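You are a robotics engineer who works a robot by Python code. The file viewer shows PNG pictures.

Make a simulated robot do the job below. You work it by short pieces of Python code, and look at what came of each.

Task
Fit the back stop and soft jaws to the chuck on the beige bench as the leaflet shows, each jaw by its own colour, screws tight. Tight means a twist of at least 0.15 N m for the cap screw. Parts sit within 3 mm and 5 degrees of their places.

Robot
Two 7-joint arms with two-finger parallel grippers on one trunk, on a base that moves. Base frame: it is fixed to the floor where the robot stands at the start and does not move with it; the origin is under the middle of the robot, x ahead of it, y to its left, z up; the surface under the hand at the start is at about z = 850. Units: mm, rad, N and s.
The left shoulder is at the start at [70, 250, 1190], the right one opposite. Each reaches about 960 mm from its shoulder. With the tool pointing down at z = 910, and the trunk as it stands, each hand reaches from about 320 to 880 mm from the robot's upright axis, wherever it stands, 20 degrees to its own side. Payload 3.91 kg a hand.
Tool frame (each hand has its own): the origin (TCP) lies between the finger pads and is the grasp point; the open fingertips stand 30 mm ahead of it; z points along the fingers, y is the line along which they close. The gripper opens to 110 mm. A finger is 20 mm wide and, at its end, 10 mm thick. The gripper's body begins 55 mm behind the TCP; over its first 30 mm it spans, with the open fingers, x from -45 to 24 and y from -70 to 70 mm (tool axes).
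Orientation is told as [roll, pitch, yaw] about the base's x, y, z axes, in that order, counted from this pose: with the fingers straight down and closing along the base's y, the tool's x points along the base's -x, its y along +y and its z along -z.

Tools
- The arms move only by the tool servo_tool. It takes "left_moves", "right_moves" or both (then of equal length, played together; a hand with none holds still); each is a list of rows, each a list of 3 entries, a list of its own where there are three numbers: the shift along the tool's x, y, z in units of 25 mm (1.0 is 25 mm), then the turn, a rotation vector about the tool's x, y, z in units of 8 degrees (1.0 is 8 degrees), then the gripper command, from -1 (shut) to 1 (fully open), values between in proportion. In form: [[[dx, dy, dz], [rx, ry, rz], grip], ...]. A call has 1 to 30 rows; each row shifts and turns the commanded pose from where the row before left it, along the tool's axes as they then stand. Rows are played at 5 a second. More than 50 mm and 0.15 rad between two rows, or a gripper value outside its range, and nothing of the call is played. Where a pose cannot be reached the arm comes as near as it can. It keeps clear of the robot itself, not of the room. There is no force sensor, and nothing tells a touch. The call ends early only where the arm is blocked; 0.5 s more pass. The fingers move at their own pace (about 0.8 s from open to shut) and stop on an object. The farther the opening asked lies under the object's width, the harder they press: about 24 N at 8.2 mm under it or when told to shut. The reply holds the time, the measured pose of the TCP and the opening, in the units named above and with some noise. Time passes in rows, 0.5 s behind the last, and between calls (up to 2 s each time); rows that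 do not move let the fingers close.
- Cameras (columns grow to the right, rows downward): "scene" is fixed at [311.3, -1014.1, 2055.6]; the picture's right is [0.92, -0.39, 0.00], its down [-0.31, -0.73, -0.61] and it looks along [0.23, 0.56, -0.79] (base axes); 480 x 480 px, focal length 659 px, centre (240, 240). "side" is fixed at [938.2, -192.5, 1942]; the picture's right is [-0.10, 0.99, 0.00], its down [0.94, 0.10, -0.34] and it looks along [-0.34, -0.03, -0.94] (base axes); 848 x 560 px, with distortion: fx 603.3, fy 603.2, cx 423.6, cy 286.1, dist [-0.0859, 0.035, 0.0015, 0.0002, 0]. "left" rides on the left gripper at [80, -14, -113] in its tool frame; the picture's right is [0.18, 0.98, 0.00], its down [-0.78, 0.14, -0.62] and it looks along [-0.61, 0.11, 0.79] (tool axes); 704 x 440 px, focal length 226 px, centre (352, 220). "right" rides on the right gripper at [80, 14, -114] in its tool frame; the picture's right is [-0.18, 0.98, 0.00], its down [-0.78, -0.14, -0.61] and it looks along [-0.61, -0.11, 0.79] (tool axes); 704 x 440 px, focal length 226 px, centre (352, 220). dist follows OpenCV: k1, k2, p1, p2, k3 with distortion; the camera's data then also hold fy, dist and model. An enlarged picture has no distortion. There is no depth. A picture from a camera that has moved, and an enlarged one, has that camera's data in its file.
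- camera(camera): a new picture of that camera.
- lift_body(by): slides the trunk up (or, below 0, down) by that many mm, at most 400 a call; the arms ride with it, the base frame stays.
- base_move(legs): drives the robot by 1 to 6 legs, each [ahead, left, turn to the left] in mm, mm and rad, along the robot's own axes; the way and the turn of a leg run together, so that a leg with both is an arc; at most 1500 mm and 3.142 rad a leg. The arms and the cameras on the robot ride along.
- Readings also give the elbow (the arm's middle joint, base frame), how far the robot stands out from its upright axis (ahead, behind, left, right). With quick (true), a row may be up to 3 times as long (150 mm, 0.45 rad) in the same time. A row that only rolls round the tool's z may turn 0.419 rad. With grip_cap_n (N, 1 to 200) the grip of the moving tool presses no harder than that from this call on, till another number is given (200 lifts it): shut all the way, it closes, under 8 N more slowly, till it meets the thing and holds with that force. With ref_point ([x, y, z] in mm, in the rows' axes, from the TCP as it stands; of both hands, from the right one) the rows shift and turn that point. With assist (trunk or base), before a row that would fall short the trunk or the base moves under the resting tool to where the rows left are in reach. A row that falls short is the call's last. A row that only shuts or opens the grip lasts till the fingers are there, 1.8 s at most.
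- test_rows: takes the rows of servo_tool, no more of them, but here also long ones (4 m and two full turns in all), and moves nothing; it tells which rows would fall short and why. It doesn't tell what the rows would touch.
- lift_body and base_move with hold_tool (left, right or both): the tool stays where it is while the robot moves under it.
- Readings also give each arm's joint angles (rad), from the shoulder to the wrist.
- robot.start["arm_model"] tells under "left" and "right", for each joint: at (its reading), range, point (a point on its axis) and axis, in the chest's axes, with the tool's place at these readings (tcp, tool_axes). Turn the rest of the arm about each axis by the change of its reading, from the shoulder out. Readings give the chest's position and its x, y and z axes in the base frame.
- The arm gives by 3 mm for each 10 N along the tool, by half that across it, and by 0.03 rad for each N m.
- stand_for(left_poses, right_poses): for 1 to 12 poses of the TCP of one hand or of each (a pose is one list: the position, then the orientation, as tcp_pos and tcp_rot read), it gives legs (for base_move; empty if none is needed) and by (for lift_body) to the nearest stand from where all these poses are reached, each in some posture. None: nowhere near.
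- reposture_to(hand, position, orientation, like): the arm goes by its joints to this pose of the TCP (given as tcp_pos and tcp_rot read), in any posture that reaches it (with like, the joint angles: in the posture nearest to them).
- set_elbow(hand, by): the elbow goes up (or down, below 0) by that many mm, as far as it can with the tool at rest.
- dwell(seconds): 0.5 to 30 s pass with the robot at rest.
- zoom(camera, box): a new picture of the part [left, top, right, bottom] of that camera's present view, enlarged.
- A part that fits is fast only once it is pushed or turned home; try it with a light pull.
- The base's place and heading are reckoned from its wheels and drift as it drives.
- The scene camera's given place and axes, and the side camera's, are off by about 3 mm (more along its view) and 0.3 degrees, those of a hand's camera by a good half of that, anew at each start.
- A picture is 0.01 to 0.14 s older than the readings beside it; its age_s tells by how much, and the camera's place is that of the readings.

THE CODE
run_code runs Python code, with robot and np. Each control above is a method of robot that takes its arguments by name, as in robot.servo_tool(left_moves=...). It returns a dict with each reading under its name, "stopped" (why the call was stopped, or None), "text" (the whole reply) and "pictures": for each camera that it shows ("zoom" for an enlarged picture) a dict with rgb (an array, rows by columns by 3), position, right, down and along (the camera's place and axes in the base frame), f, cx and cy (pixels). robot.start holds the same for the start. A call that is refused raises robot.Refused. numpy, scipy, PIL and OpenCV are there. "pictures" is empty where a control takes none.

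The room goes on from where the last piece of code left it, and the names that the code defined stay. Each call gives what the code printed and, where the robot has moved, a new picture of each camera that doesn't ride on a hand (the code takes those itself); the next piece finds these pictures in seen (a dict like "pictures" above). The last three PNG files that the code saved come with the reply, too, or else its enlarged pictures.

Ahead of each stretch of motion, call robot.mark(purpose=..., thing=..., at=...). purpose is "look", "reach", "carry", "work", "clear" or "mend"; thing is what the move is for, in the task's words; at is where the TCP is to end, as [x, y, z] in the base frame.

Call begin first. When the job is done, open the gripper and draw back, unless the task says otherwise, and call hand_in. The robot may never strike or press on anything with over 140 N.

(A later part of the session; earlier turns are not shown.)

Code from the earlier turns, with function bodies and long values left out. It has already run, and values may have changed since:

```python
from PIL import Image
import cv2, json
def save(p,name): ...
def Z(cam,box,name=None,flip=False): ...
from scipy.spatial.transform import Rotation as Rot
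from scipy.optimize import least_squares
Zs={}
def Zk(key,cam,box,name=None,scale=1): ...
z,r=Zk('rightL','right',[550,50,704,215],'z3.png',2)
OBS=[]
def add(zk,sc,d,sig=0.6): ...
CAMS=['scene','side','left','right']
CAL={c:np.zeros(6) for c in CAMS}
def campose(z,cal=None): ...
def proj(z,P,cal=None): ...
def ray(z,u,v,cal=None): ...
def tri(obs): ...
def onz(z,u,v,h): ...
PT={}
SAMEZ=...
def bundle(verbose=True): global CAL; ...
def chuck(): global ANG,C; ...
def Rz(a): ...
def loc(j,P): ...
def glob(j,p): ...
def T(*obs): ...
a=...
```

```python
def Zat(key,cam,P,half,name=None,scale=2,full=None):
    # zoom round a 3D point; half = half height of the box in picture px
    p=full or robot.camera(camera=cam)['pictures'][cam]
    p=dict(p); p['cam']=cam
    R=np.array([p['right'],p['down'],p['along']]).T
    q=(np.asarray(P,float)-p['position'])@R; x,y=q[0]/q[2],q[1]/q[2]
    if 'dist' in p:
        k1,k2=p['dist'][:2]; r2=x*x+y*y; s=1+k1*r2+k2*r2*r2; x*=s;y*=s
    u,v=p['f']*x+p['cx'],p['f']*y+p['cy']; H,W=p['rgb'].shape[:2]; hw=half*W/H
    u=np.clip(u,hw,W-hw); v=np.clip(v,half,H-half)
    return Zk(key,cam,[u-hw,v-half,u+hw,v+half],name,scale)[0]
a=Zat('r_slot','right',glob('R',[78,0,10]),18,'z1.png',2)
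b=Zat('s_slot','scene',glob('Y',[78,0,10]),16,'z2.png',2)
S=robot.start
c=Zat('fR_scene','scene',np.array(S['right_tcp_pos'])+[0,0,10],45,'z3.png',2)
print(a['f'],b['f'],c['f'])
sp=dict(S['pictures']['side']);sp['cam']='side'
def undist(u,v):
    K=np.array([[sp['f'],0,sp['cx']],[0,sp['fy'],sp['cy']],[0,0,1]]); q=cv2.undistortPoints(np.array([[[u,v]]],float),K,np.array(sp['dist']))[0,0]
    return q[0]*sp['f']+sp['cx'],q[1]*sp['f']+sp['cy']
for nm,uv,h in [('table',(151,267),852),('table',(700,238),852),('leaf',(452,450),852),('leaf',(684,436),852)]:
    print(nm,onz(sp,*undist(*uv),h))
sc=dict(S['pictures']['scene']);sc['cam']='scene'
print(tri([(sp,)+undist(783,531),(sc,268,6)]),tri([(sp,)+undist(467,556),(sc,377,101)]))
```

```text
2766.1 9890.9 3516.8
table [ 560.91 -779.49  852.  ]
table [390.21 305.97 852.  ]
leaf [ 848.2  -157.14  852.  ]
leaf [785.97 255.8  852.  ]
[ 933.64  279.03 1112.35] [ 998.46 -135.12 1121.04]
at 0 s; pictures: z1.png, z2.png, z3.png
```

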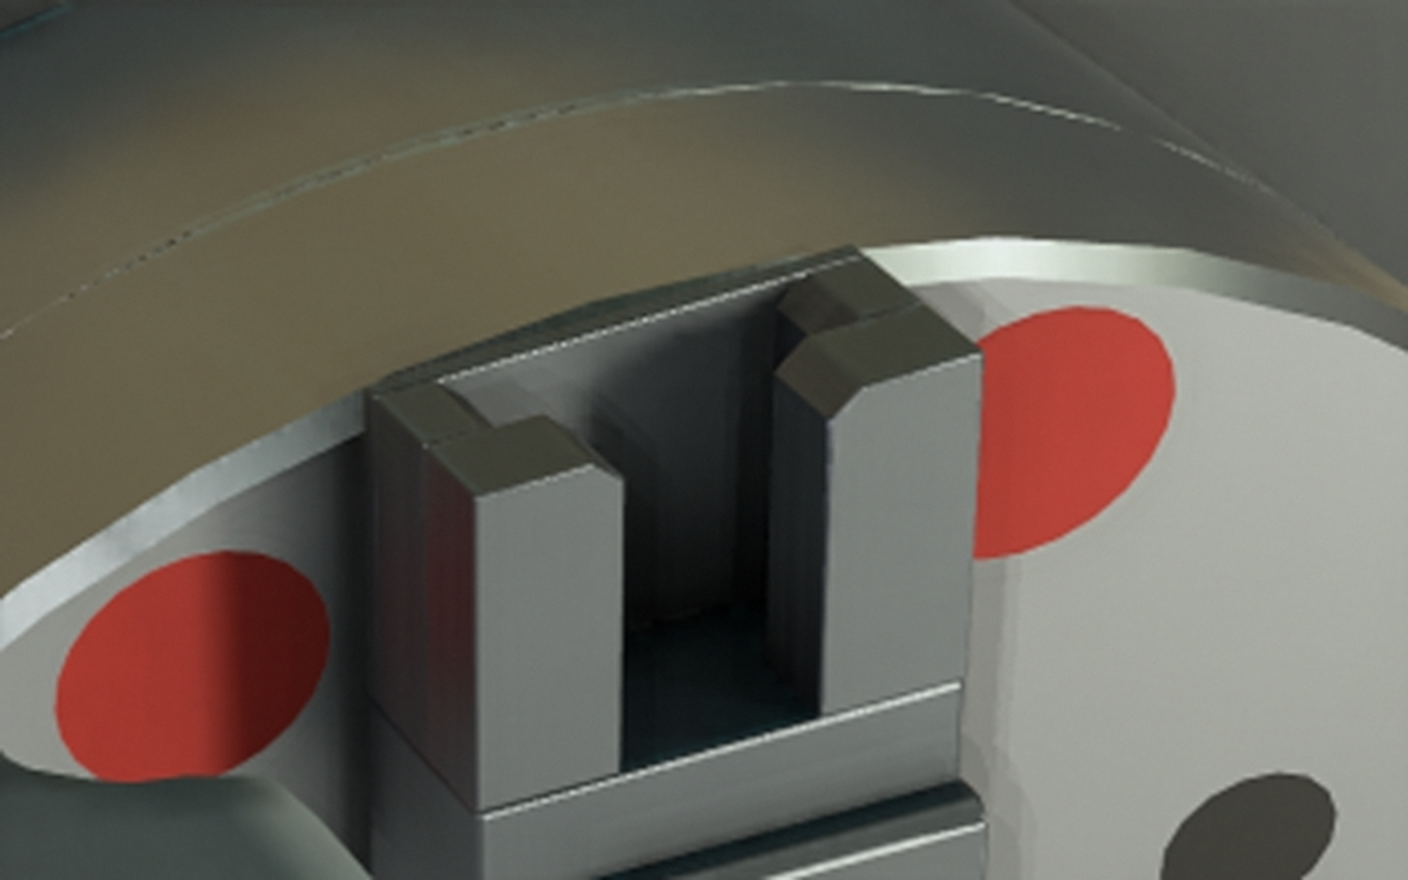

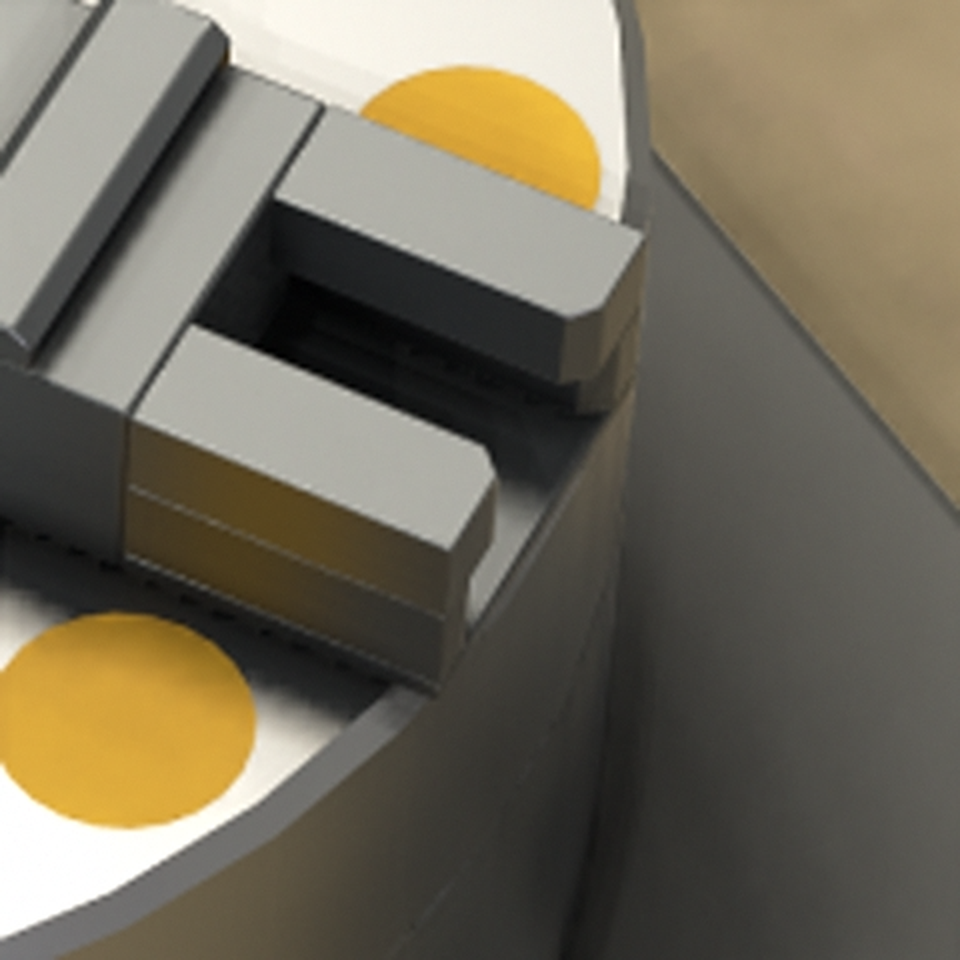

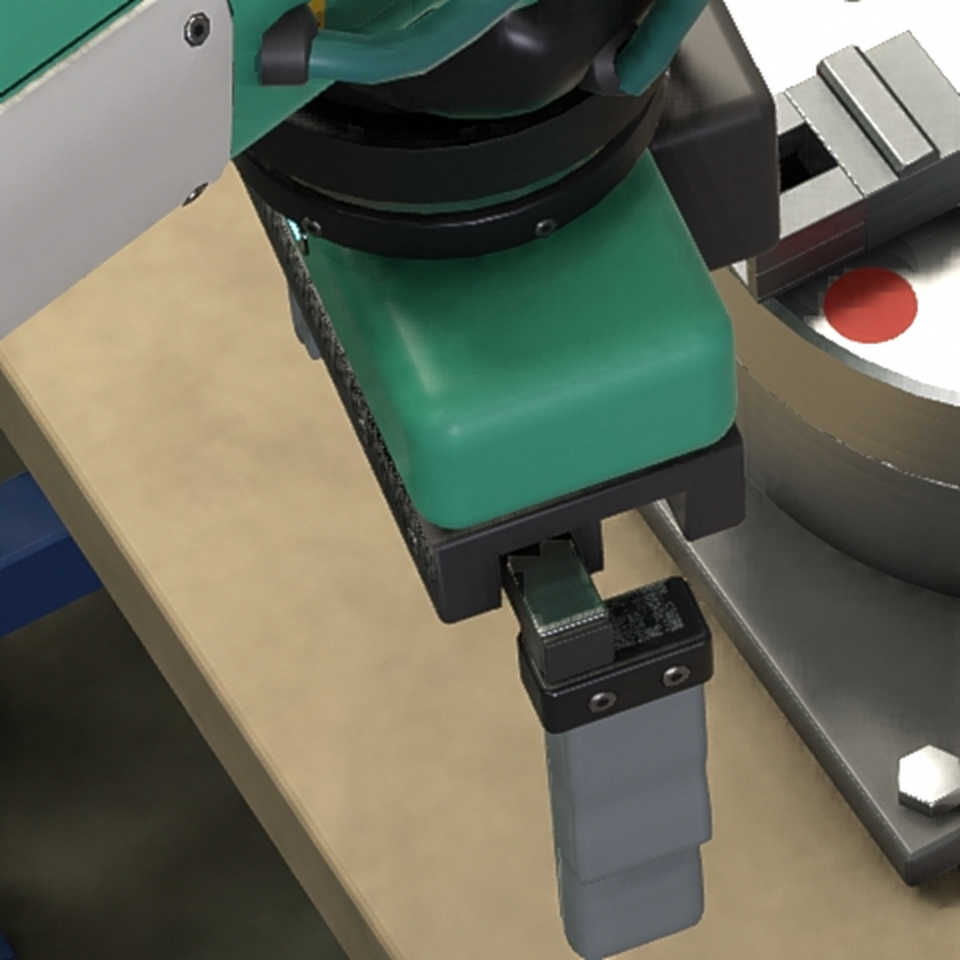

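```python
def onplane(z,u,v,P0,n):
    o,d=ray(z,u,v); n=np.asarray(n,float); return o+d*((np.asarray(P0)-o)@n)/(d@n)
z=Zs['s_slot']
for uv in [(449,548),(444,618),(439,685),(437,696),(133,415),(130,488),(127,556)]:
    print(uv,loc('Y',onplane(z,uv[0]/2,uv[1]/2,glob('Y',[70,-15.7,0]),Rz(ANG['Y'])[:,1])))
z=Zs['r_slot']
for uv in [(477,497),(427,446),(376,398),(368,390),(592,464),(544,416),(486,430),(439,383),(864,386),(982,353),(922,303),(860,254),(810,339),(803,273)]:
    print(uv,loc('R',onplane(z,uv[0]/2,uv[1]/2,glob('R',[84.2,0,0]),Rz(ANG['R'])[:,0])))
a=Zat('fR_side','side',np.array(S['right_tcp_pos'])+[0,0,10],40,'z1.png',2)
a=Zat('fL_side','side',np.array(S['left_tcp_pos'])+[0,0,10],45,'z2.png',2)
a=Zat('fL_scene','scene',np.array(S['left_tcp_pos'])+[0,0,10],45,'z3.png',2)
```

```text
(449, 548) [ 84.44 -15.7   17.35]
(444, 618) [ 84.49 -15.7    9.21]
(439, 685) [ 84.53 -15.7    1.33]
(437, 696) [ 84.44 -15.7   -0.02]
(133, 415) [ 59.81 -15.7   17.4 ]
(130, 488) [ 59.91 -15.7    8.97]
(127, 556) [ 59.99 -15.7    1.04]
(477, 497) [84.2  15.49 17.2 ]
(427, 446) [84.2  15.44  9.3 ]
(376, 398) [84.2  15.58  1.47]
(368, 390) [84.2  15.58  0.15]
(592, 464) [84.2   8.24 17.2 ]
(544, 416) [84.2   8.12  9.76]
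(486, 430) [84.2  11.69  9.43]
(439, 383) [84.2  11.63  1.89]
(864, 386) [84.2 -8.7 17.2]
(982, 353) [ 84.2  -15.9   17.29]
(922, 303) [ 84.2  -15.95   9.3 ]
(860, 254) [ 84.2  -15.86   1.07]
(810, 339) [84.2  -8.74  9.74]
(803, 273) [ 84.2  -12.09   1.38]
at 0 s; pictures: z1.png, z2.png, z3.png
```

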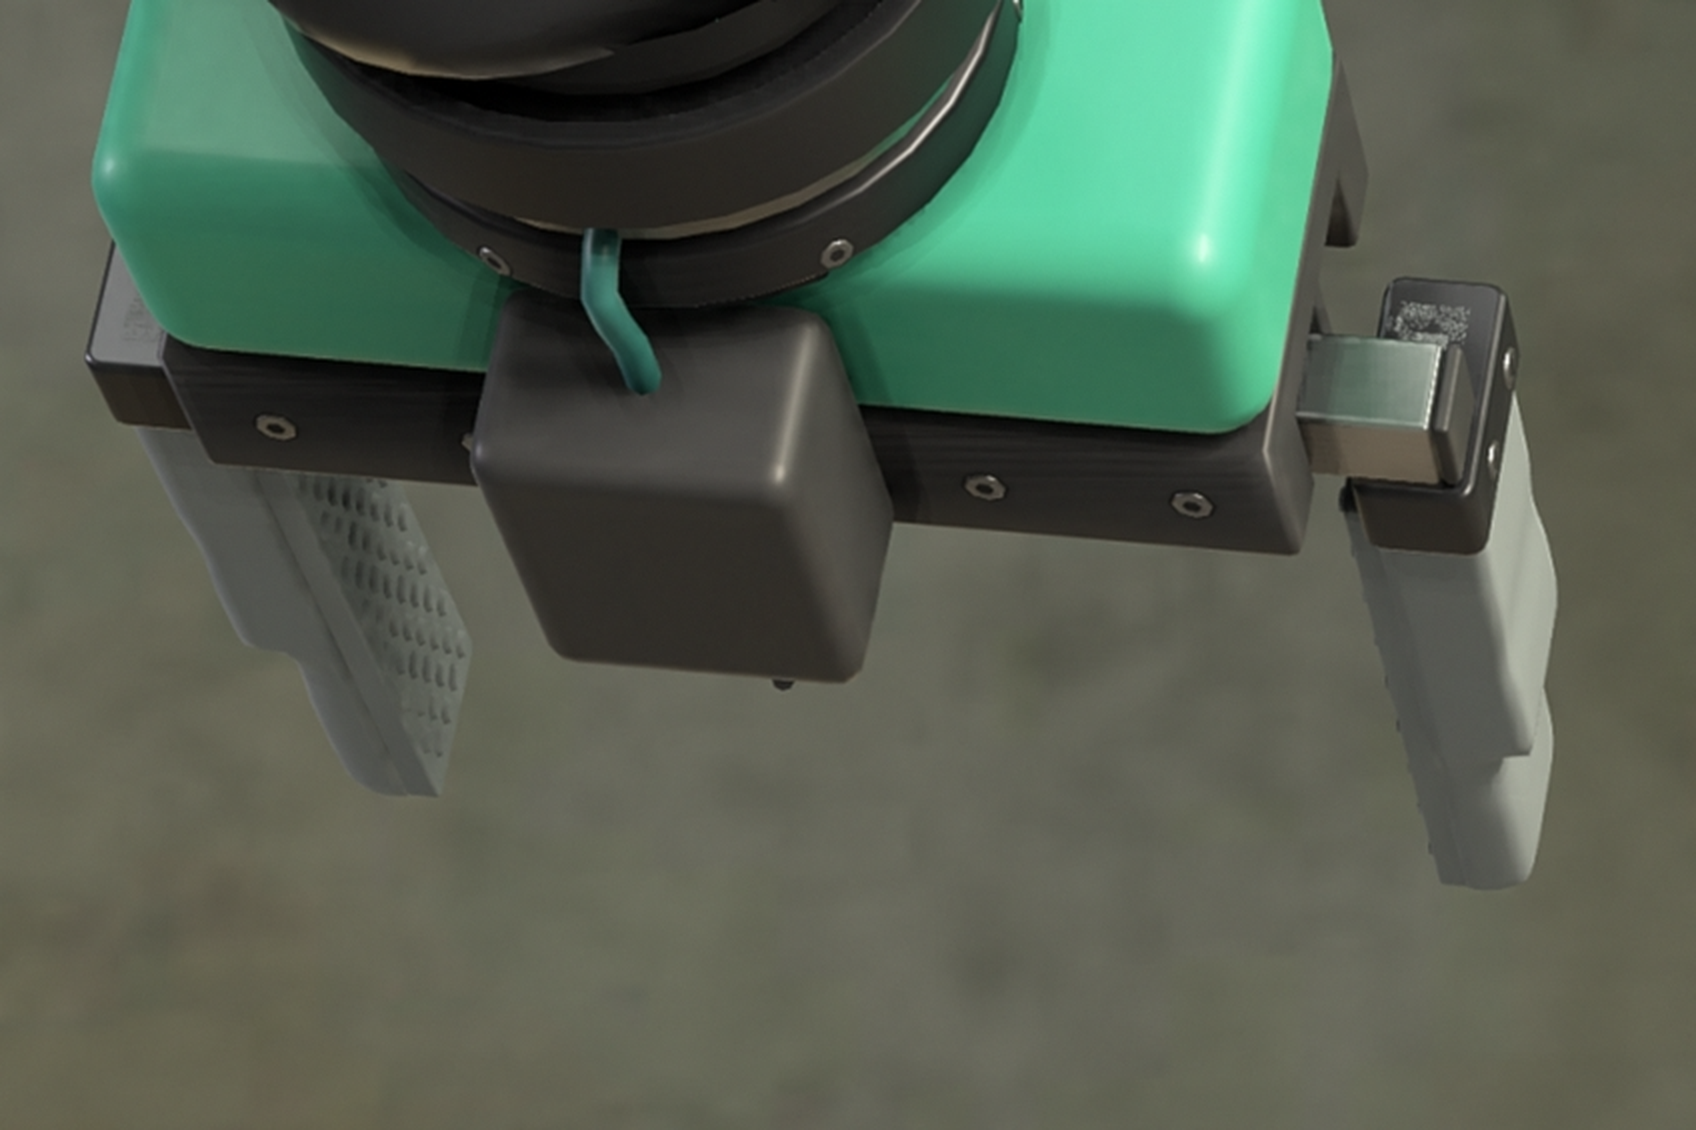

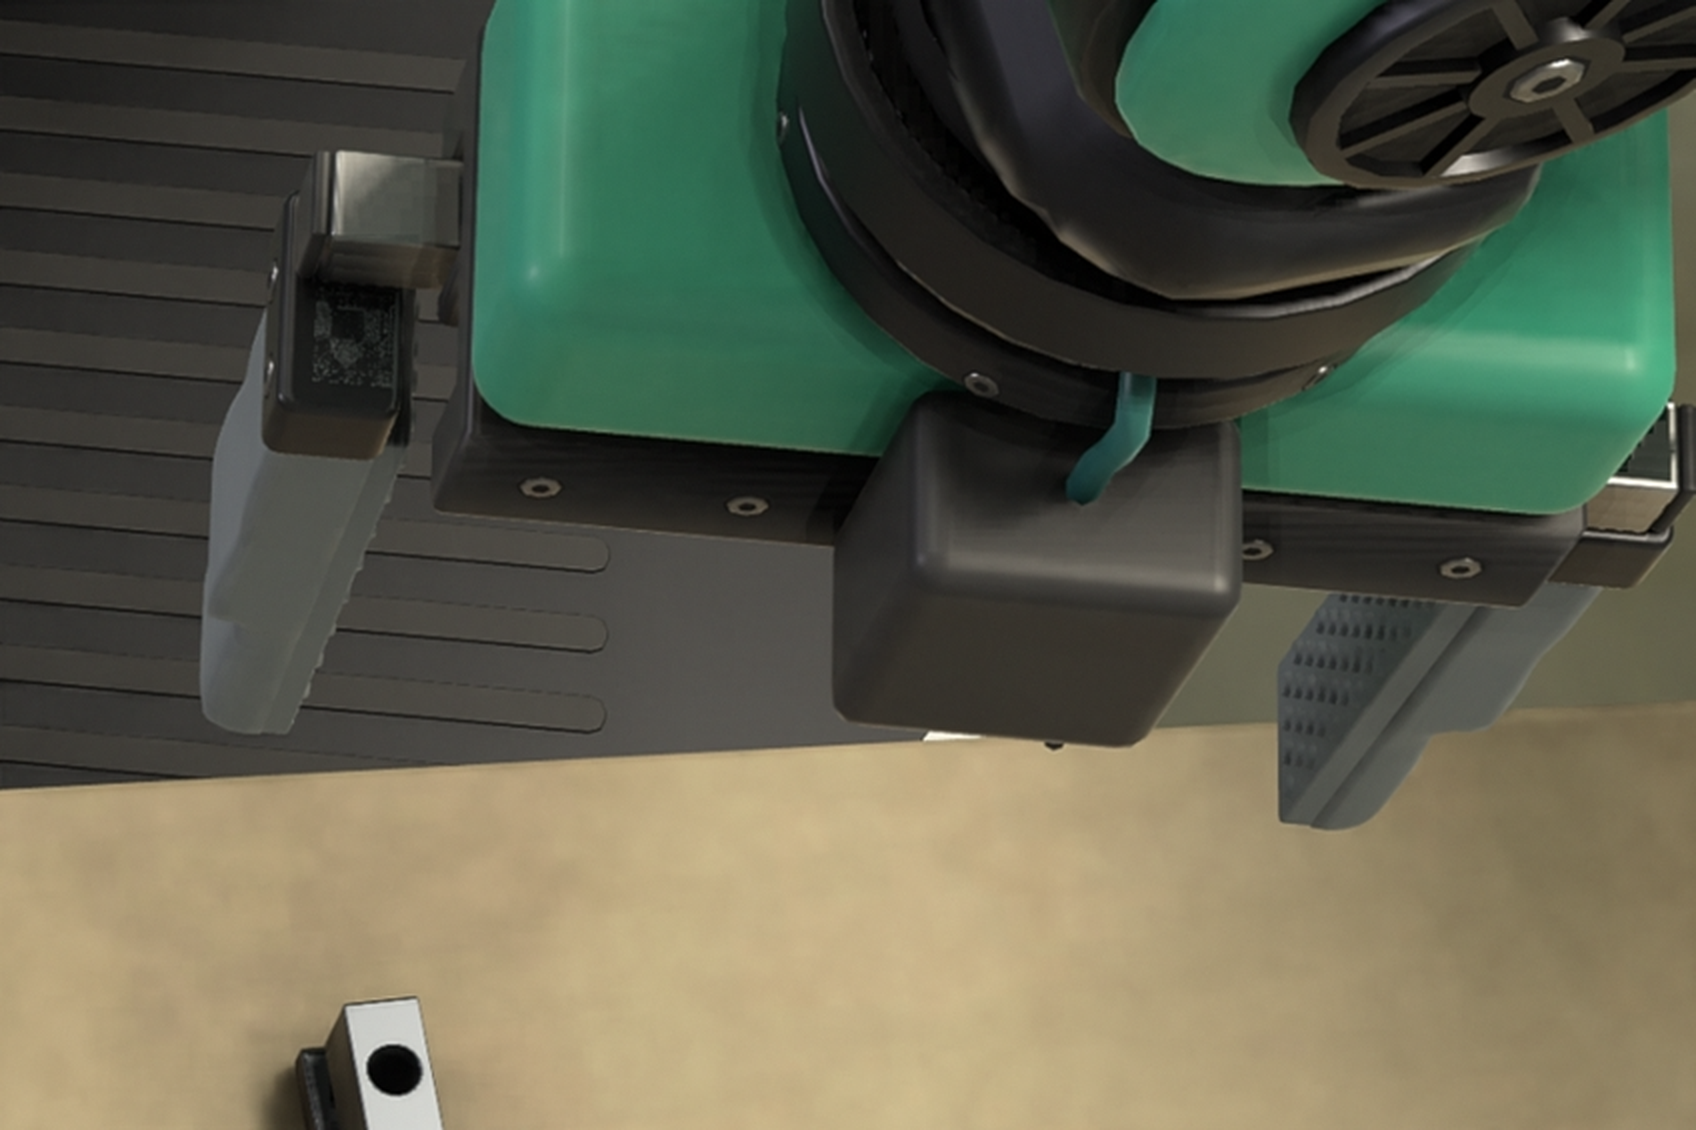

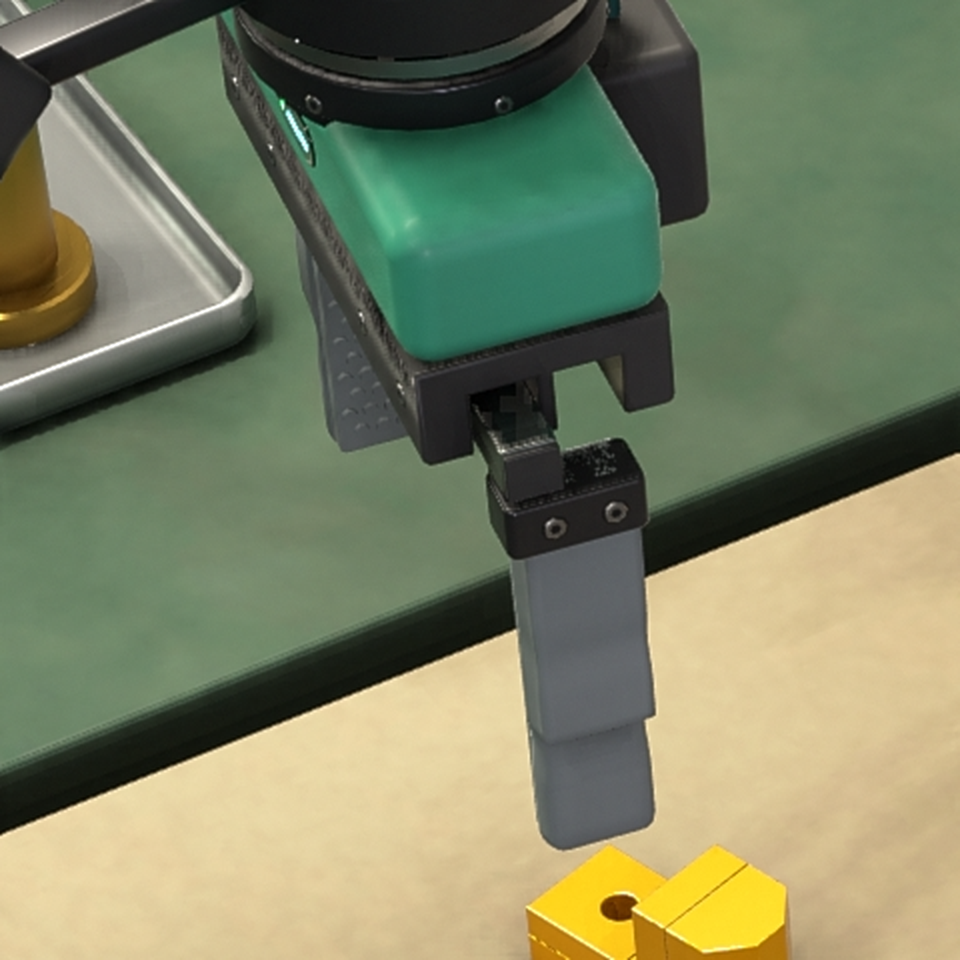

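```python
Zk('lf','left',[170,130,530,320],'z1.png',2); Zk('rf','right',[190,130,550,320],'z2.png',2)
# nut and stop dims
z=Zs['sideL']
print(PT['n1'])
zz=Zat('n1z','side',PT['n1']-[0,0,10],14); zz2=Zat('n2z','side',PT['n2']-[0,0,10],14); zz3=Zat('n3z','side',PT['n3']-[0,0,10],14)
Image.fromarray(np.hstack([Zs[k]['rgb'][:,144:704] for k in ['n1z','n2z','n3z']])).save('z3.png')
```

```text
[502.11 -10.48 876.92]
at 0 s; pictures: z1.png, z2.png, z3.png
```

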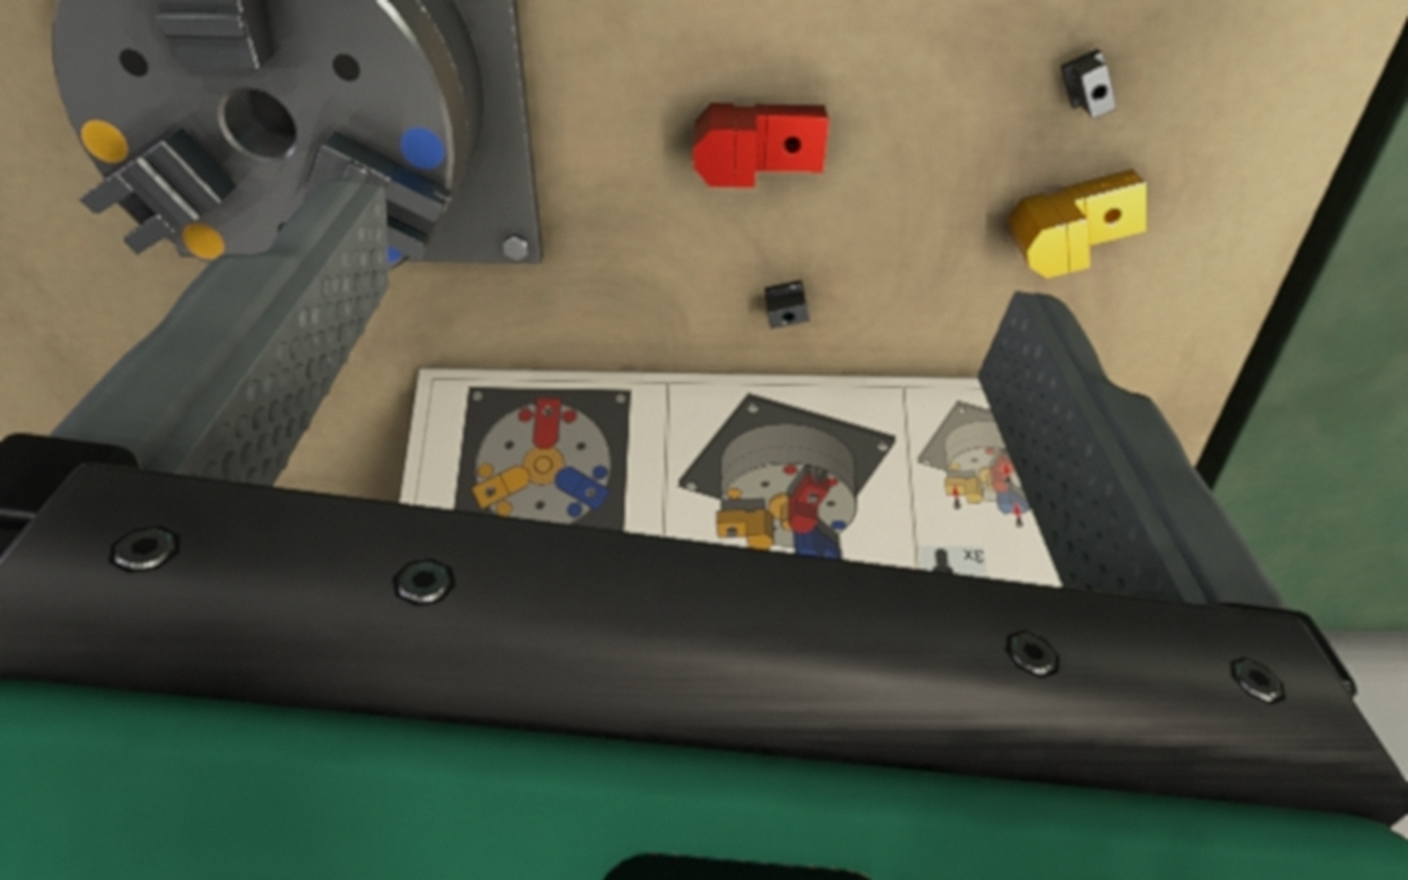

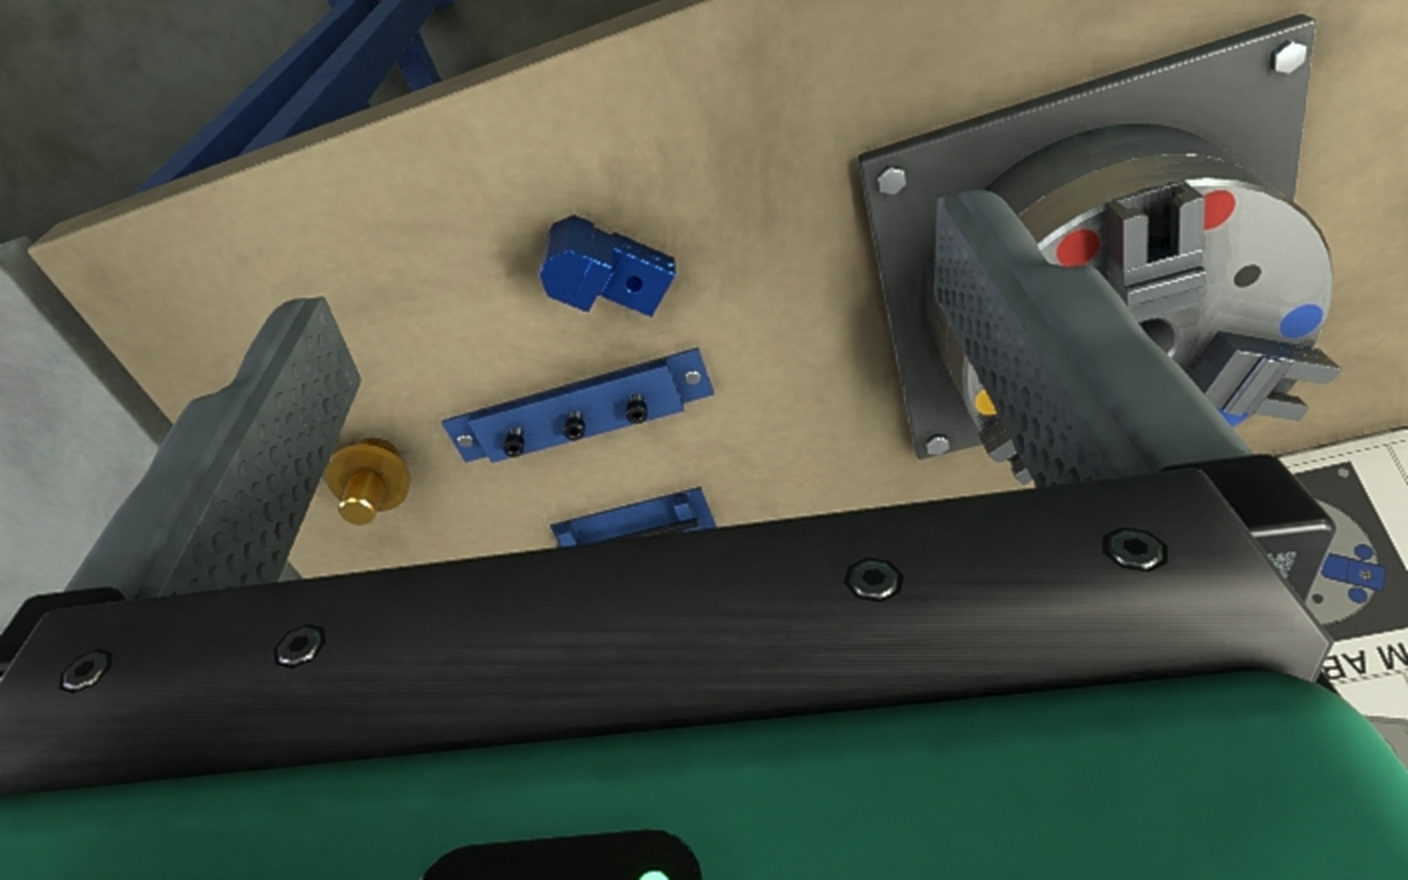

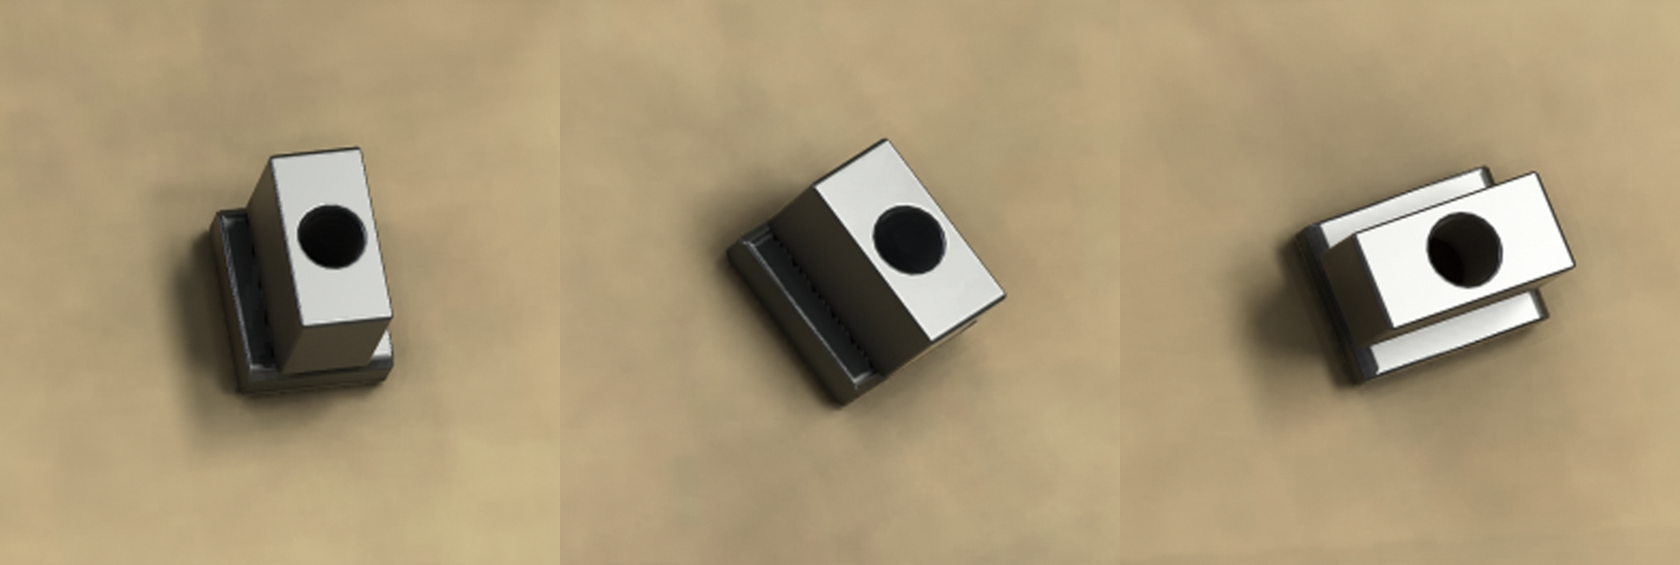

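```python
R0m=np.diag([-1.,1,-1])
def rot2R(e): return Rot.from_euler('xyz',e).as_matrix()@R0m
def R2rot(R): return Rot.from_matrix(R@R0m).as_euler('xyz')
NUT={}
for i,(k,cs) in enumerate([('n1',[(271,156),(359,147),(392,318),(301,325)]),('n2',[(813,186),(886,138),(1006,294),(931,342)]),('n3',[(1357,233),(1393,329),(1576,266),(1536,171)])]):
    z=Zs[k+'z']; P=np.array([onz(z,u-560*i+144,v,PT[k][2]) for u,v in cs])
    ax=(P[2]-P[1]+P[3]-P[0])/2; w=(P[1]-P[0]+P[2]-P[3])/2
    NUT[k]=np.degrees(np.arctan2(ax[1],ax[0])); print(k,P.mean(0),P.mean(0)-PT[k],np.linalg.norm(ax),np.linalg.norm(w),NUT[k],np.degrees(np.arctan2(w[1],w[0])))
z=Zs['n3z']
for uv in [(1484,166),(1549,316),(1364,381),(1306,226)]:
    print(Rz(NUT['n3']).T@(onz(z,uv[0]-1120+144,uv[1],857.5)-PT['n3']))
JAW={'B':54.95}
z=Zs['sideL']
for k,outer,tall in [('R',[(635,600),(650,703)],[(434,592),(446,699)]),('Y',[(1273,676),(1324,772)],[(1105,738),(1160,836)])]:
    Po=np.array([onz(z,u/2,v/2,871.66) for u,v in outer]); Pt=np.array([onz(z,u/2,v/2,893.6) for u,v in tall]); ax=Po.mean(0)-Pt.mean(0)
    JAW[k]=np.degrees(np.arctan2(ax[1],ax[0])); print(k,JAW[k],(Po-PT['h'+k])@Rz(JAW[k]),(Pt-PT['h'+k])@Rz(JAW[k]))
# stop
z=Zs['sideP']
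print('knob',np.linalg.norm(onz(z,166/2,752/2,906.5)-onz(z,293/2,735/2,906.5)))
for h in [874,876,878,880]:
    print(h,(onz(z,140/2,795/2,h)+onz(z,433/2,765/2,h))/2,np.linalg.norm(onz(z,140/2,795/2,h)-onz(z,433/2,765/2,h)), (onz(Zs['sceneP'],960/3,1112/3,h)+onz(Zs['sceneP'],1225/3,1122/3,h))/2)
z=Zs['sideC']; print('bore',np.linalg.norm(onz(z,765/2,530/2,932.5)-onz(z,935/2,525/2,932.5)),np.linalg.norm(onz(z,754/2,530/2,934)-onz(z,946/2,525/2,934)))
# fingers
for h,zk,pts in [('right','fR_side',[((437,796),-55),((471,647),-55),((1443,884),55)]),('left','fL_side',[((290,733),-55),((1281,822),55),((1279,668),55)]),('right','rf',[((324,297),-55),((361,379),-55),((939,198),55),((935,296),55)]),('left','lf',[((384,188),-55),((388,284),-55),((1017,292),55),((979,375),55)])]:
    p=np.array(S[h+'_tcp_pos']); R=rot2R(S[h+'_tcp_rot'])
    for uv,y in pts:
        print(h,zk,R.T@(onplane(Zs[zk],uv[0]/2,uv[1]/2,p+R@[0,0,30],R[:,2])-p))
```

```text
n1 [502.14 -10.62 876.92] [ 0.03 -0.14  0.  ] 23.35159600521737 11.507070332468231 11.681048408233716 101.1127799144916
n2 [605.81 181.56 876.93] [ 0.17 -0.08  0.  ] 23.18169789508483 11.556822296167738 37.10085949192439 127.46230185856022
n3 [759.86  59.48 876.92] [ 0.08  0.1  -0.  ] 23.023196386036123 11.618648781462253 114.07034626593062 23.14178789266882
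[ 11.66   9.43 -19.42]
[ 11.93  -9.35 -19.42]
[-11.99  -9.45 -19.42]
[-11.36   9.57 -19.42]
R 99.04732038064103 [[ 18.02  14.64   0.  ]
 [ 17.94 -14.62   0.  ]] [[-42.47  14.91  21.94]
 [-43.   -14.88  21.94]]
Y 117.01430726551523 [[ 17.63  14.26  -0.  ]
 [ 17.36 -14.48  -0.  ]] [[-43.44  14.33  21.94]
 [-42.54 -14.55  21.94]]
knob 21.930004362378636
874 [ 732.8  -639.79  874.  ] 52.105998154684855 [ 735.39 -636.68  874.  ]
876 [ 733.19 -638.96  876.  ] 52.00855148600503 [ 734.67 -637.31  876.  ]
878 [ 733.58 -638.13  878.  ] 51.911104817325075 [ 733.96 -637.95  878.  ]
880 [ 733.96 -637.3   880.  ] 51.81365814864514 [ 733.24 -638.58  880.  ]
bore 29.996757729417823 33.824465576613356
right fR_side [ -9.48 -57.86  30.  ]
right fR_side [  9.58 -57.69  30.  ]
right fR_side [-9.35 54.19 30.  ]
left fL_side [ -9.07 -56.01  30.  ]
left fL_side [-9.1  55.52 30.  ]
left fL_side [10.   55.45 30.  ]
right rf [  8.06 -57.63  30.  ]
right rf [-11.07 -57.56  30.  ]
right rf [ 8.18 55.37 30.  ]
right rf [-11.61  55.33  30.  ]
left lf [  7.28 -57.34  30.  ]
left lf [-11.57 -57.49  30.  ]
left lf [ 7.3  56.51 30.  ]
left lf [-11.7   56.35  30.  ]
at 0 s; pictures: none, as the robot has not moved
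```

```python
LOG=[]
def rd(r,show=True):
    global LAST
    LAST=r; LOG.append({k:v for k,v in r.items() if k!='pictures'})
    if show:
        print('t',r['time'],'stopped',r['stopped'])
        for h in('left','right'):
            print(h,np.array(r[h+'_tcp_pos']),np.degrees(r[h+'_tcp_rot']),'gap',r[h+'_finger_gap'],'q',np.array(r[h+'_joint angles']))
    return r
robot.mark(purpose='reach',thing='back stop',at=[583,-710,1179])
r=rd(robot.base_move(legs=[[105,-286,0]],hold_tool='left'))
print(r['text'])
for h in('left','right'):
    p=robot.camera(camera=h)['pictures'][h]; print(h,p['position'],rot2R(r[h+'_tcp_rot']).T@(p['position']-r[h+'_tcp_pos']))
```

```text
t 6.6 stopped None
left [ 579.   -18.3 1211.7] [0.06 0.06 0.  ] gap 110.0 q [ 1.85  0.96 -1.3   1.99 -1.2   1.95 -2.02]
right [ 583.4 -708.5 1179.2] [ 0.11  0.11 -0.11] gap 110.0 q [-0.22  2.17  0.33  1.92  2.15 -1.44  0.48]
time: 6.6
left_tcp_pos: [579.0, -18.3, 1211.7]
left_tcp_rot: [0.001, 0.001, 0.0]
left_finger_gap: 110.0
left_joint angles: [1.848, 0.962, -1.299, 1.99, -1.201, 1.951, -2.019]
left_elbow: [410.9, 283.9, 1262.1]
right_tcp_pos: [583.4, -708.5, 1179.2]
right_tcp_rot: [0.002, 0.002, -0.002]
right_finger_gap: 110.0
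right_joint angles: [-0.216, 2.173, 0.332, 1.92, 2.147, -1.435, 0.476]
right_elbow: [246.3, -859.0, 1409.5]
trunk travel left (down, up): [-623.0, 317.0]
robot x, y, heading: [107.1, -286.2, 0.002]
stands out: [530.0, 290.0, 644.0, 664.0]
chest position: [109.9, -286.5, 1187.2]
chest axes: [[1.0, 0.0008, -0.0032], [-0.0008, 1.0, 0.0007], [0.0032, -0.0007, 1.0]]
left [ 498.1  -33.8 1326.4] [  81.01  -15.39 -114.63]
right [ 504.1 -695.5 1292.2] [  79.55   13.07 -112.82]
at 7 s; pictures: scene, side
```

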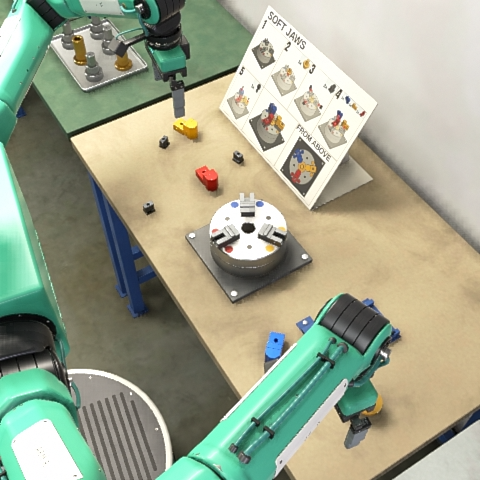

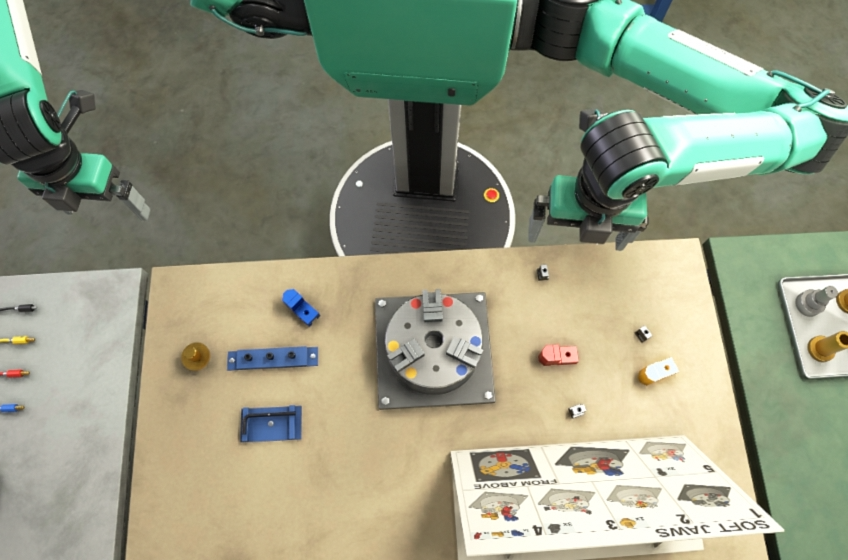

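```python
def campic(h):
    p=dict(robot.camera(camera=h)['pictures'][h]); p['cam']=h; return p
def camR(p): 
    R=np.array([p['right'],p['down'],p['along']]).T; U,_,Vt=np.linalg.svd(R); return U@Vt
ref={}
for i in range(5):
    r=rd(robot.dwell(seconds=0.5),False)
    s=''
    for h in('left','right'):
        p=campic(h); ref.setdefault(h,camR(p))
        s+=f"{np.array(r[h+'_tcp_pos'])} {np.array(r[h+'_tcp_rot'])*1000} cam {p['position']} {Rot.from_matrix(camR(p)@ref[h].T).as_rotvec()*1000} | "
    print(r['time'],s, r['robot x, y, heading'],r['right_joint angles'],r['right_finger_gap'])
```

```text
7.1 [ 578.8  -17.9 1211.6] [1. 1. 0.] cam [ 498.   -33.4 1326.3] [0. 0. 0.] | [ 583.2 -708.1 1179.4] [ 2.  2. -2.] cam [ 503.9 -695.  1292.4] [0. 0. 0.] |  [107.1, -286.1, 0.002] [-0.216, 2.173, 0.332, 1.92, 2.147, -1.435, 0.476] 110.0
7.6 [ 578.8  -17.8 1211.6] [1. 1. 0.] cam [ 498.   -33.3 1326.3] [-0.09 -0.01  0.02] | [ 582.5 -706.8 1180.1] [ 2.  2. -2.] cam [ 503.9 -694.8 1291.9] [ 0.38  1.51 -0.14] |  [107.1, -286.1, 0.002] [-0.216, 2.173, 0.332, 1.92, 2.147, -1.435, 0.476] 110.0
8.1 [ 578.8  -17.8 1211.6] [1. 1. 0.] cam [ 497.9  -33.3 1326.3] [-0.04 -0.   -0.03] | [ 582.5 -706.8 1180.1] [ 2.  2. -2.] cam [ 503.9 -694.8 1291.9] [ 0.3   1.52 -0.1 ] |  [107.1, -286.1, 0.002] [-0.216, 2.173, 0.332, 1.92, 2.147, -1.435, 0.476] 110.0
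8.6 [ 578.8  -17.8 1211.6] [1. 1. 2.] cam [ 497.9  -33.3 1326.3] [-0.08 -0.05  0.02] | [ 582.5 -706.9 1180.1] [ 2.  2. -2.] cam [ 503.9 -694.8 1291.9] [ 0.38  1.51 -0.14] |  [107.1, -286.1, 0.002] [-0.216, 2.173, 0.332, 1.92, 2.147, -1.435, 0.476] 110.0
9.1 [ 578.8  -17.8 1211.6] [1. 1. 2.] cam [ 498.   -33.3 1326.3] [-0.12 -0.01  0.06] | [ 582.5 -706.9 1180.1] [ 2.  2. -2.] cam [ 503.9 -694.8 1291.9] [ 0.38  1.51 -0.14] |  [107.1, -286.1, 0.002] [-0.216, 2.173, 0.332, 1.92, 2.147, -1.435, 0.476] 110.0
at 9 s; pictures: scene, side
```

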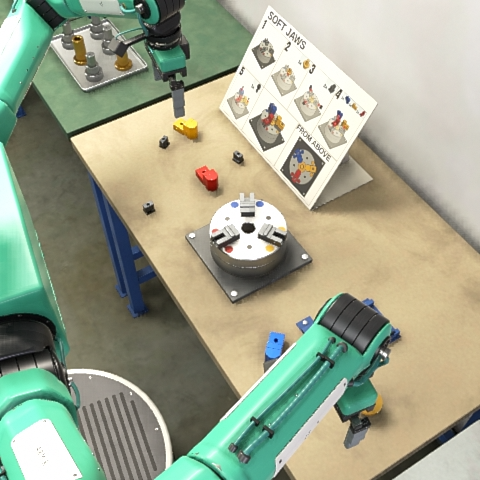

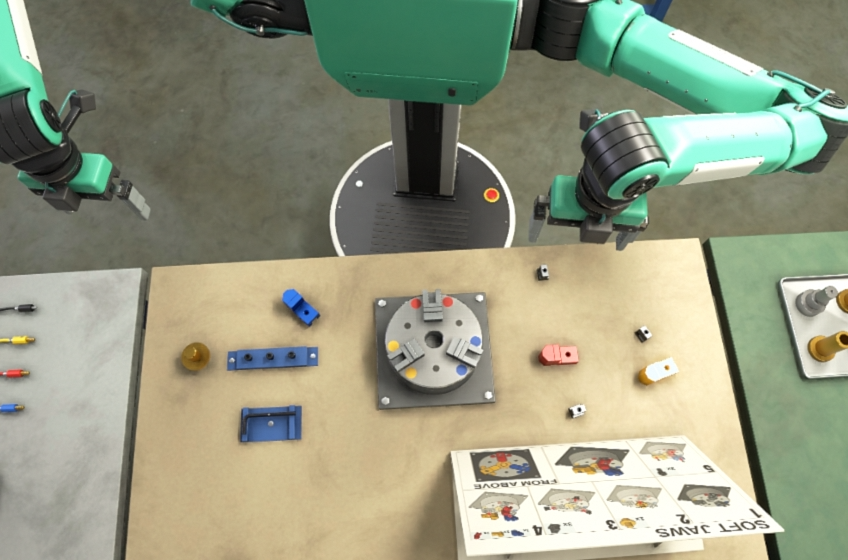

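```python
# ---- stops: each rest pose gets an id
STOP={}
def newstop(r,epoch=1):
    global SID
    SID=len(STOP); d={'epoch':epoch}
    for h in('left','right'):
        d[h]=dict(p=np.array(r[h+'_tcp_pos'],float),R=rot2R(r[h+'_tcp_rot']),gap=r[h+'_finger_gap'],d=np.zeros(6))
    STOP[SID]=d; return SID
newstop(S,0)
for z in Zs.values(): z['sid']=0
newstop(LAST,1)
def Zk(key,cam,box,name=None,scale=1):
    r=robot.zoom(camera=cam,box=[float(b) for b in box]); z=dict(r['pictures']['zoom']); z['cam']=cam; z['sid']=SID; Zs[key]=z
    if name: 
        im=Image.fromarray(z['rgb'])
        if scale!=1: im=im.resize((int(im.width*scale),int(im.height*scale)),Image.LANCZOS)
        im.save(name)
    return z,r
MOUNT0={}
for h,z in(('left',Zs['lf']),('right',Zs['rf'])):
    MOUNT0[h]=(np.array([80,-14,-113.5]) if h=='left' else np.array([80,14,-113.5]), STOP[0][h]['R'].T@camR(z))
PAR=dict(scene=CAL['scene'].copy(),side=CAL['side'].copy(),left=np.zeros(6),right=np.zeros(6),W=np.zeros(3),tool=np.array([9.6,0,30,24,30,48,-62.]))
BASE=np.array([107,-286,0.])
def rv(w): return Rot.from_rotvec(w).as_matrix()
def read2true(p,R,epoch=1,W=None):
    if epoch==0: return p,R
    W=PAR['W'] if W is None else W; Q=rv([0,0,W[2]]); return BASE+Q@(p-BASE)+[W[0],W[1],0],Q@R
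def true2read(p,R):
    W=PAR['W']; Q=rv([0,0,W[2]]); return BASE+Q.T@(p-[W[0],W[1],0]-BASE),Q.T@R
def toolpose(h,sid=None,par=None,d=None):
    par=par or PAR; s=STOP[SID if sid is None else sid]; p,R=read2true(s[h]['p'],s[h]['R'],s['epoch'],par['W'])
    d=s[h]['d'] if d is None else d
    return p+d[:3],rv(d[3:])@R
def campose(z,par=None,d=None):
    par=par or PAR; c=par[z['cam']]
    if z['cam'] in('scene','side'):
        if 'R' not in z: z['R']=camR(z)
        R=z['R']; return np.array(z['position'])+R@c[:3],R@rv(c[3:])
    p,R=toolpose(z['cam'],z['sid'],par,d); mp,mR=MOUNT0[z['cam']]
    return p+R@(mp+c[:3]),R@mR@rv(c[3:])
def toolpt(n,gap,t):
    if n[0]=='f': return np.array([n[1]*t[0],n[2]*(gap/2+t[1]),t[2]])
    return np.array([n[1]*t[3],np.sign(n[2])*(t[4] if abs(n[2])==1 else t[5]),t[6]])
TOBS=[]
def addt(zk,h,sc,l,sig=0.8):
    for n,(u,v) in l: TOBS.append((zk,h,n,u/sc,v/sc,sig))
addt('fR_side','right',2,[(('f',-1,-1),(437,796)),(('f',1,-1),(471,647)),(('f',-1,1),(1443,884))],1.5)
addt('fL_side','left',2,[(('f',-1,-1),(290,733)),(('f',-1,1),(1281,822)),(('f',1,1),(1279,668))],1.5)
addt('rf','right',2,[(('f',1,-1),(324,297)),(('f',-1,-1),(361,379)),(('f',1,1),(939,198)),(('f',-1,1),(935,296))])
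addt('lf','left',2,[(('f',1,-1),(384,188)),(('f',-1,-1),(388,284)),(('f',1,1),(1017,292)),(('f',-1,1),(979,375))])
addt('lf','left',2,[(('s',1,-2),(145,547)),(('s',1,-1),(424,580)),(('s',1,1),(1033,652)),(('s',1,2),(1258,679))])
addt('rf','right',2,[(('s',1,-2),(86,669)),(('s',1,-1),(299,645)),(('s',1,1),(874,578)),(('s',1,2),(1135,548))])
addt('fR_side','right',2,[(('s',-1,-2),(276,427)),(('s',-1,1),(985,487)),(('s',-1,2),(1192,504))])
addt('fL_side','left',2,[(('s',-1,-2),(541,488)),(('s',-1,-1),(746,506)),(('s',-1,1),(1254,550)),(('s',-1,2),(1460,568))])
def bundle(verbose=True,pts=False):
    names=sorted({o[1] for o in OBS}); 
    for n in names:
        if n not in PT: PT[n]=tri([(Zs[o[0]],o[2],o[3]) for o in OBS if o[1]==n])
    poses=sorted({(Zs[o[0]]['sid'],Zs[o[0]]['cam']) for o in OBS+TOBS if Zs[o[0]]['cam'] in('left','right')}|{(Zs[o[0]]['sid'],o[1]) for o in TOBS})
    keys=list(PAR); x0=[PAR[k] for k in keys]+[STOP[s][h]['d'] for s,h in poses]+[PT[n] for n in names]
    s6=[1,1,1,.001,.001,.001]; xs=np.concatenate([s6]*4+[[1,1,.001],np.ones(7)]+[s6]*len(poses)+[np.ones(3*len(names))])
    idx=np.cumsum([0]+[len(a) for a in x0]); x0=np.concatenate(x0); ni={n:i for i,n in enumerate(names)}
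    grp={}
    for o in OBS: grp.setdefault(o[0],[]).append(o)
    G=[(zk,np.array([ni[o[1]] for o in l]),np.array([o[2:4] for o in l]),np.array([o[4] for o in l])[:,None]) for zk,l in grp.items()]
    order=[o for l in grp.values() for o in l]
    def un(x):
        parts=[x[idx[i]:idx[i+1]] for i in range(len(keys)+len(poses))]
        return dict(zip(keys,parts)),dict(zip(poses,parts[len(keys):])),x[idx[len(keys)+len(poses)]:].reshape(-1,3)
    def res(x):
        par,D,P=un(x); r=[]; cc={}
        def cp(z):
            k=(z['cam'],z['sid'] if z['cam'] in('left','right') else 0)
            if k not in cc: cc[k]=campose(z,par,D.get((z['sid'],z['cam'])))
            return cc[k]
        for zk,ii,uv,sg in G:
            z=Zs[zk]; o,R=cp(z); q=(P[ii]-o)@R
            r.append(((z['f']*q[:,:2]/q[:,2:]+[z['cx'],z['cy']]-uv)/sg).ravel())
        tp={}
        for zk,h,n,u,v,sg in TOBS:
            z=Zs[zk]; o,R=cp(z); k=(z['sid'],h)
            if k not in tp: tp[k]=toolpose(h,z['sid'],par,D[k])
            p,Q=tp[k]; q=(p+Q@toolpt(n,STOP[z['sid']][h]['gap'],par['tool'])-o)@R
            r.append((z['f']*q[:2]/q[2]+[z['cx']-u,z['cy']-v])/sg)
        for c in CAMS:
            r.append(par[c]/(np.array([2,2,4,.004,.004,.004]) if c in('scene','side') else np.array([1.5,1.5,1.5,.003,.003,.003])))
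        r.append(par['W']/[10,10,.02]); r.append((par['tool']-[9.8,0,30,24,30,48,-62])/[.5,1.5,.3,5,10,10,10])
        for k in poses: r.append(D[k]/[.8,.8,.8,.002,.002,.002])
        for g in SAMEZ:
            zz=np.array([P[ni[n]][2] for n in g if n in ni]); r.append((zz-zz.mean())/0.07)
        return np.concatenate(r)
    s=least_squares(res,x0,x_scale=xs,loss='soft_l1',f_scale=2,max_nfev=25)
    par,D,P=un(s.x)
    for k in keys: PAR[k]=par[k].copy()
    for (sid,h),d in D.items(): STOP[sid][h]['d']=d.copy()
    for n in names: PT[n]=P[ni[n]].copy()
    chuck()
    if verbose:
        sd=np.sqrt(np.diag(np.linalg.inv(s.jac.T@s.jac))); sp_,sD,sP=un(sd)
        for c in CAMS: print(c,PAR[c][:3],np.degrees(PAR[c][3:]),'sd',sp_[c][:3],np.degrees(sp_[c][3:]))
        print('W',PAR['W']*[1,1,1000],'tool',PAR['tool'],sp_['tool'])
        for k in poses: print(k,D[k]*[1,1,1,1000,1000,1000])
        r=s.fun[:2*len(OBS+TOBS)].reshape(-1,2); print('rms',np.sqrt((r**2).mean()))
        for o,e in zip(order+TOBS,r):
            if np.abs(e).max()>2.5: print(o[:3],e)
        print('C',C,ANG['R'],sP[ni['d1']])
        if pts:
            for n in names: print(n,PT[n])
bundle()
```

```text
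scene [-0.4  -1.43  2.22] [-0.27  0.04  0.12] sd [1.57 1.53 2.51] [0.06 0.07 0.08]
side [-0.6   0.35 -0.68] [-0.09 -0.18  0.16] sd [0.97 1.2  1.74] [0.08 0.05 0.07]
left [-1.04  1.74  2.78] [-0.07 -0.17  0.02] sd [0.29 0.14 0.46] [0.08 0.06 0.06]
right [ 1.25  1.2  -0.3 ] [ 0.02  0.08 -0.2 ] sd [0.29 0.14 0.46] [0.08 0.06 0.07]
W [ 0. -0. -0.] tool [  9.5    0.88  29.94  23.36  25.2   45.8  -64.04] [0.1  0.15 0.29 0.22 0.08 0.12 0.43]
(0, 'left') [-0.12  0.34  0.11  0.93 -0.13 -0.02]
(0, 'right') [ 0.03 -0.5  -0.18  0.78  0.23  0.9 ]
rms 0.3775735312445164
C [ 671.23 -205.5   931.56] 188.94341023590104 [0.72 0.67 0.98]
at 9 s; pictures: none, as the robot has not moved
```

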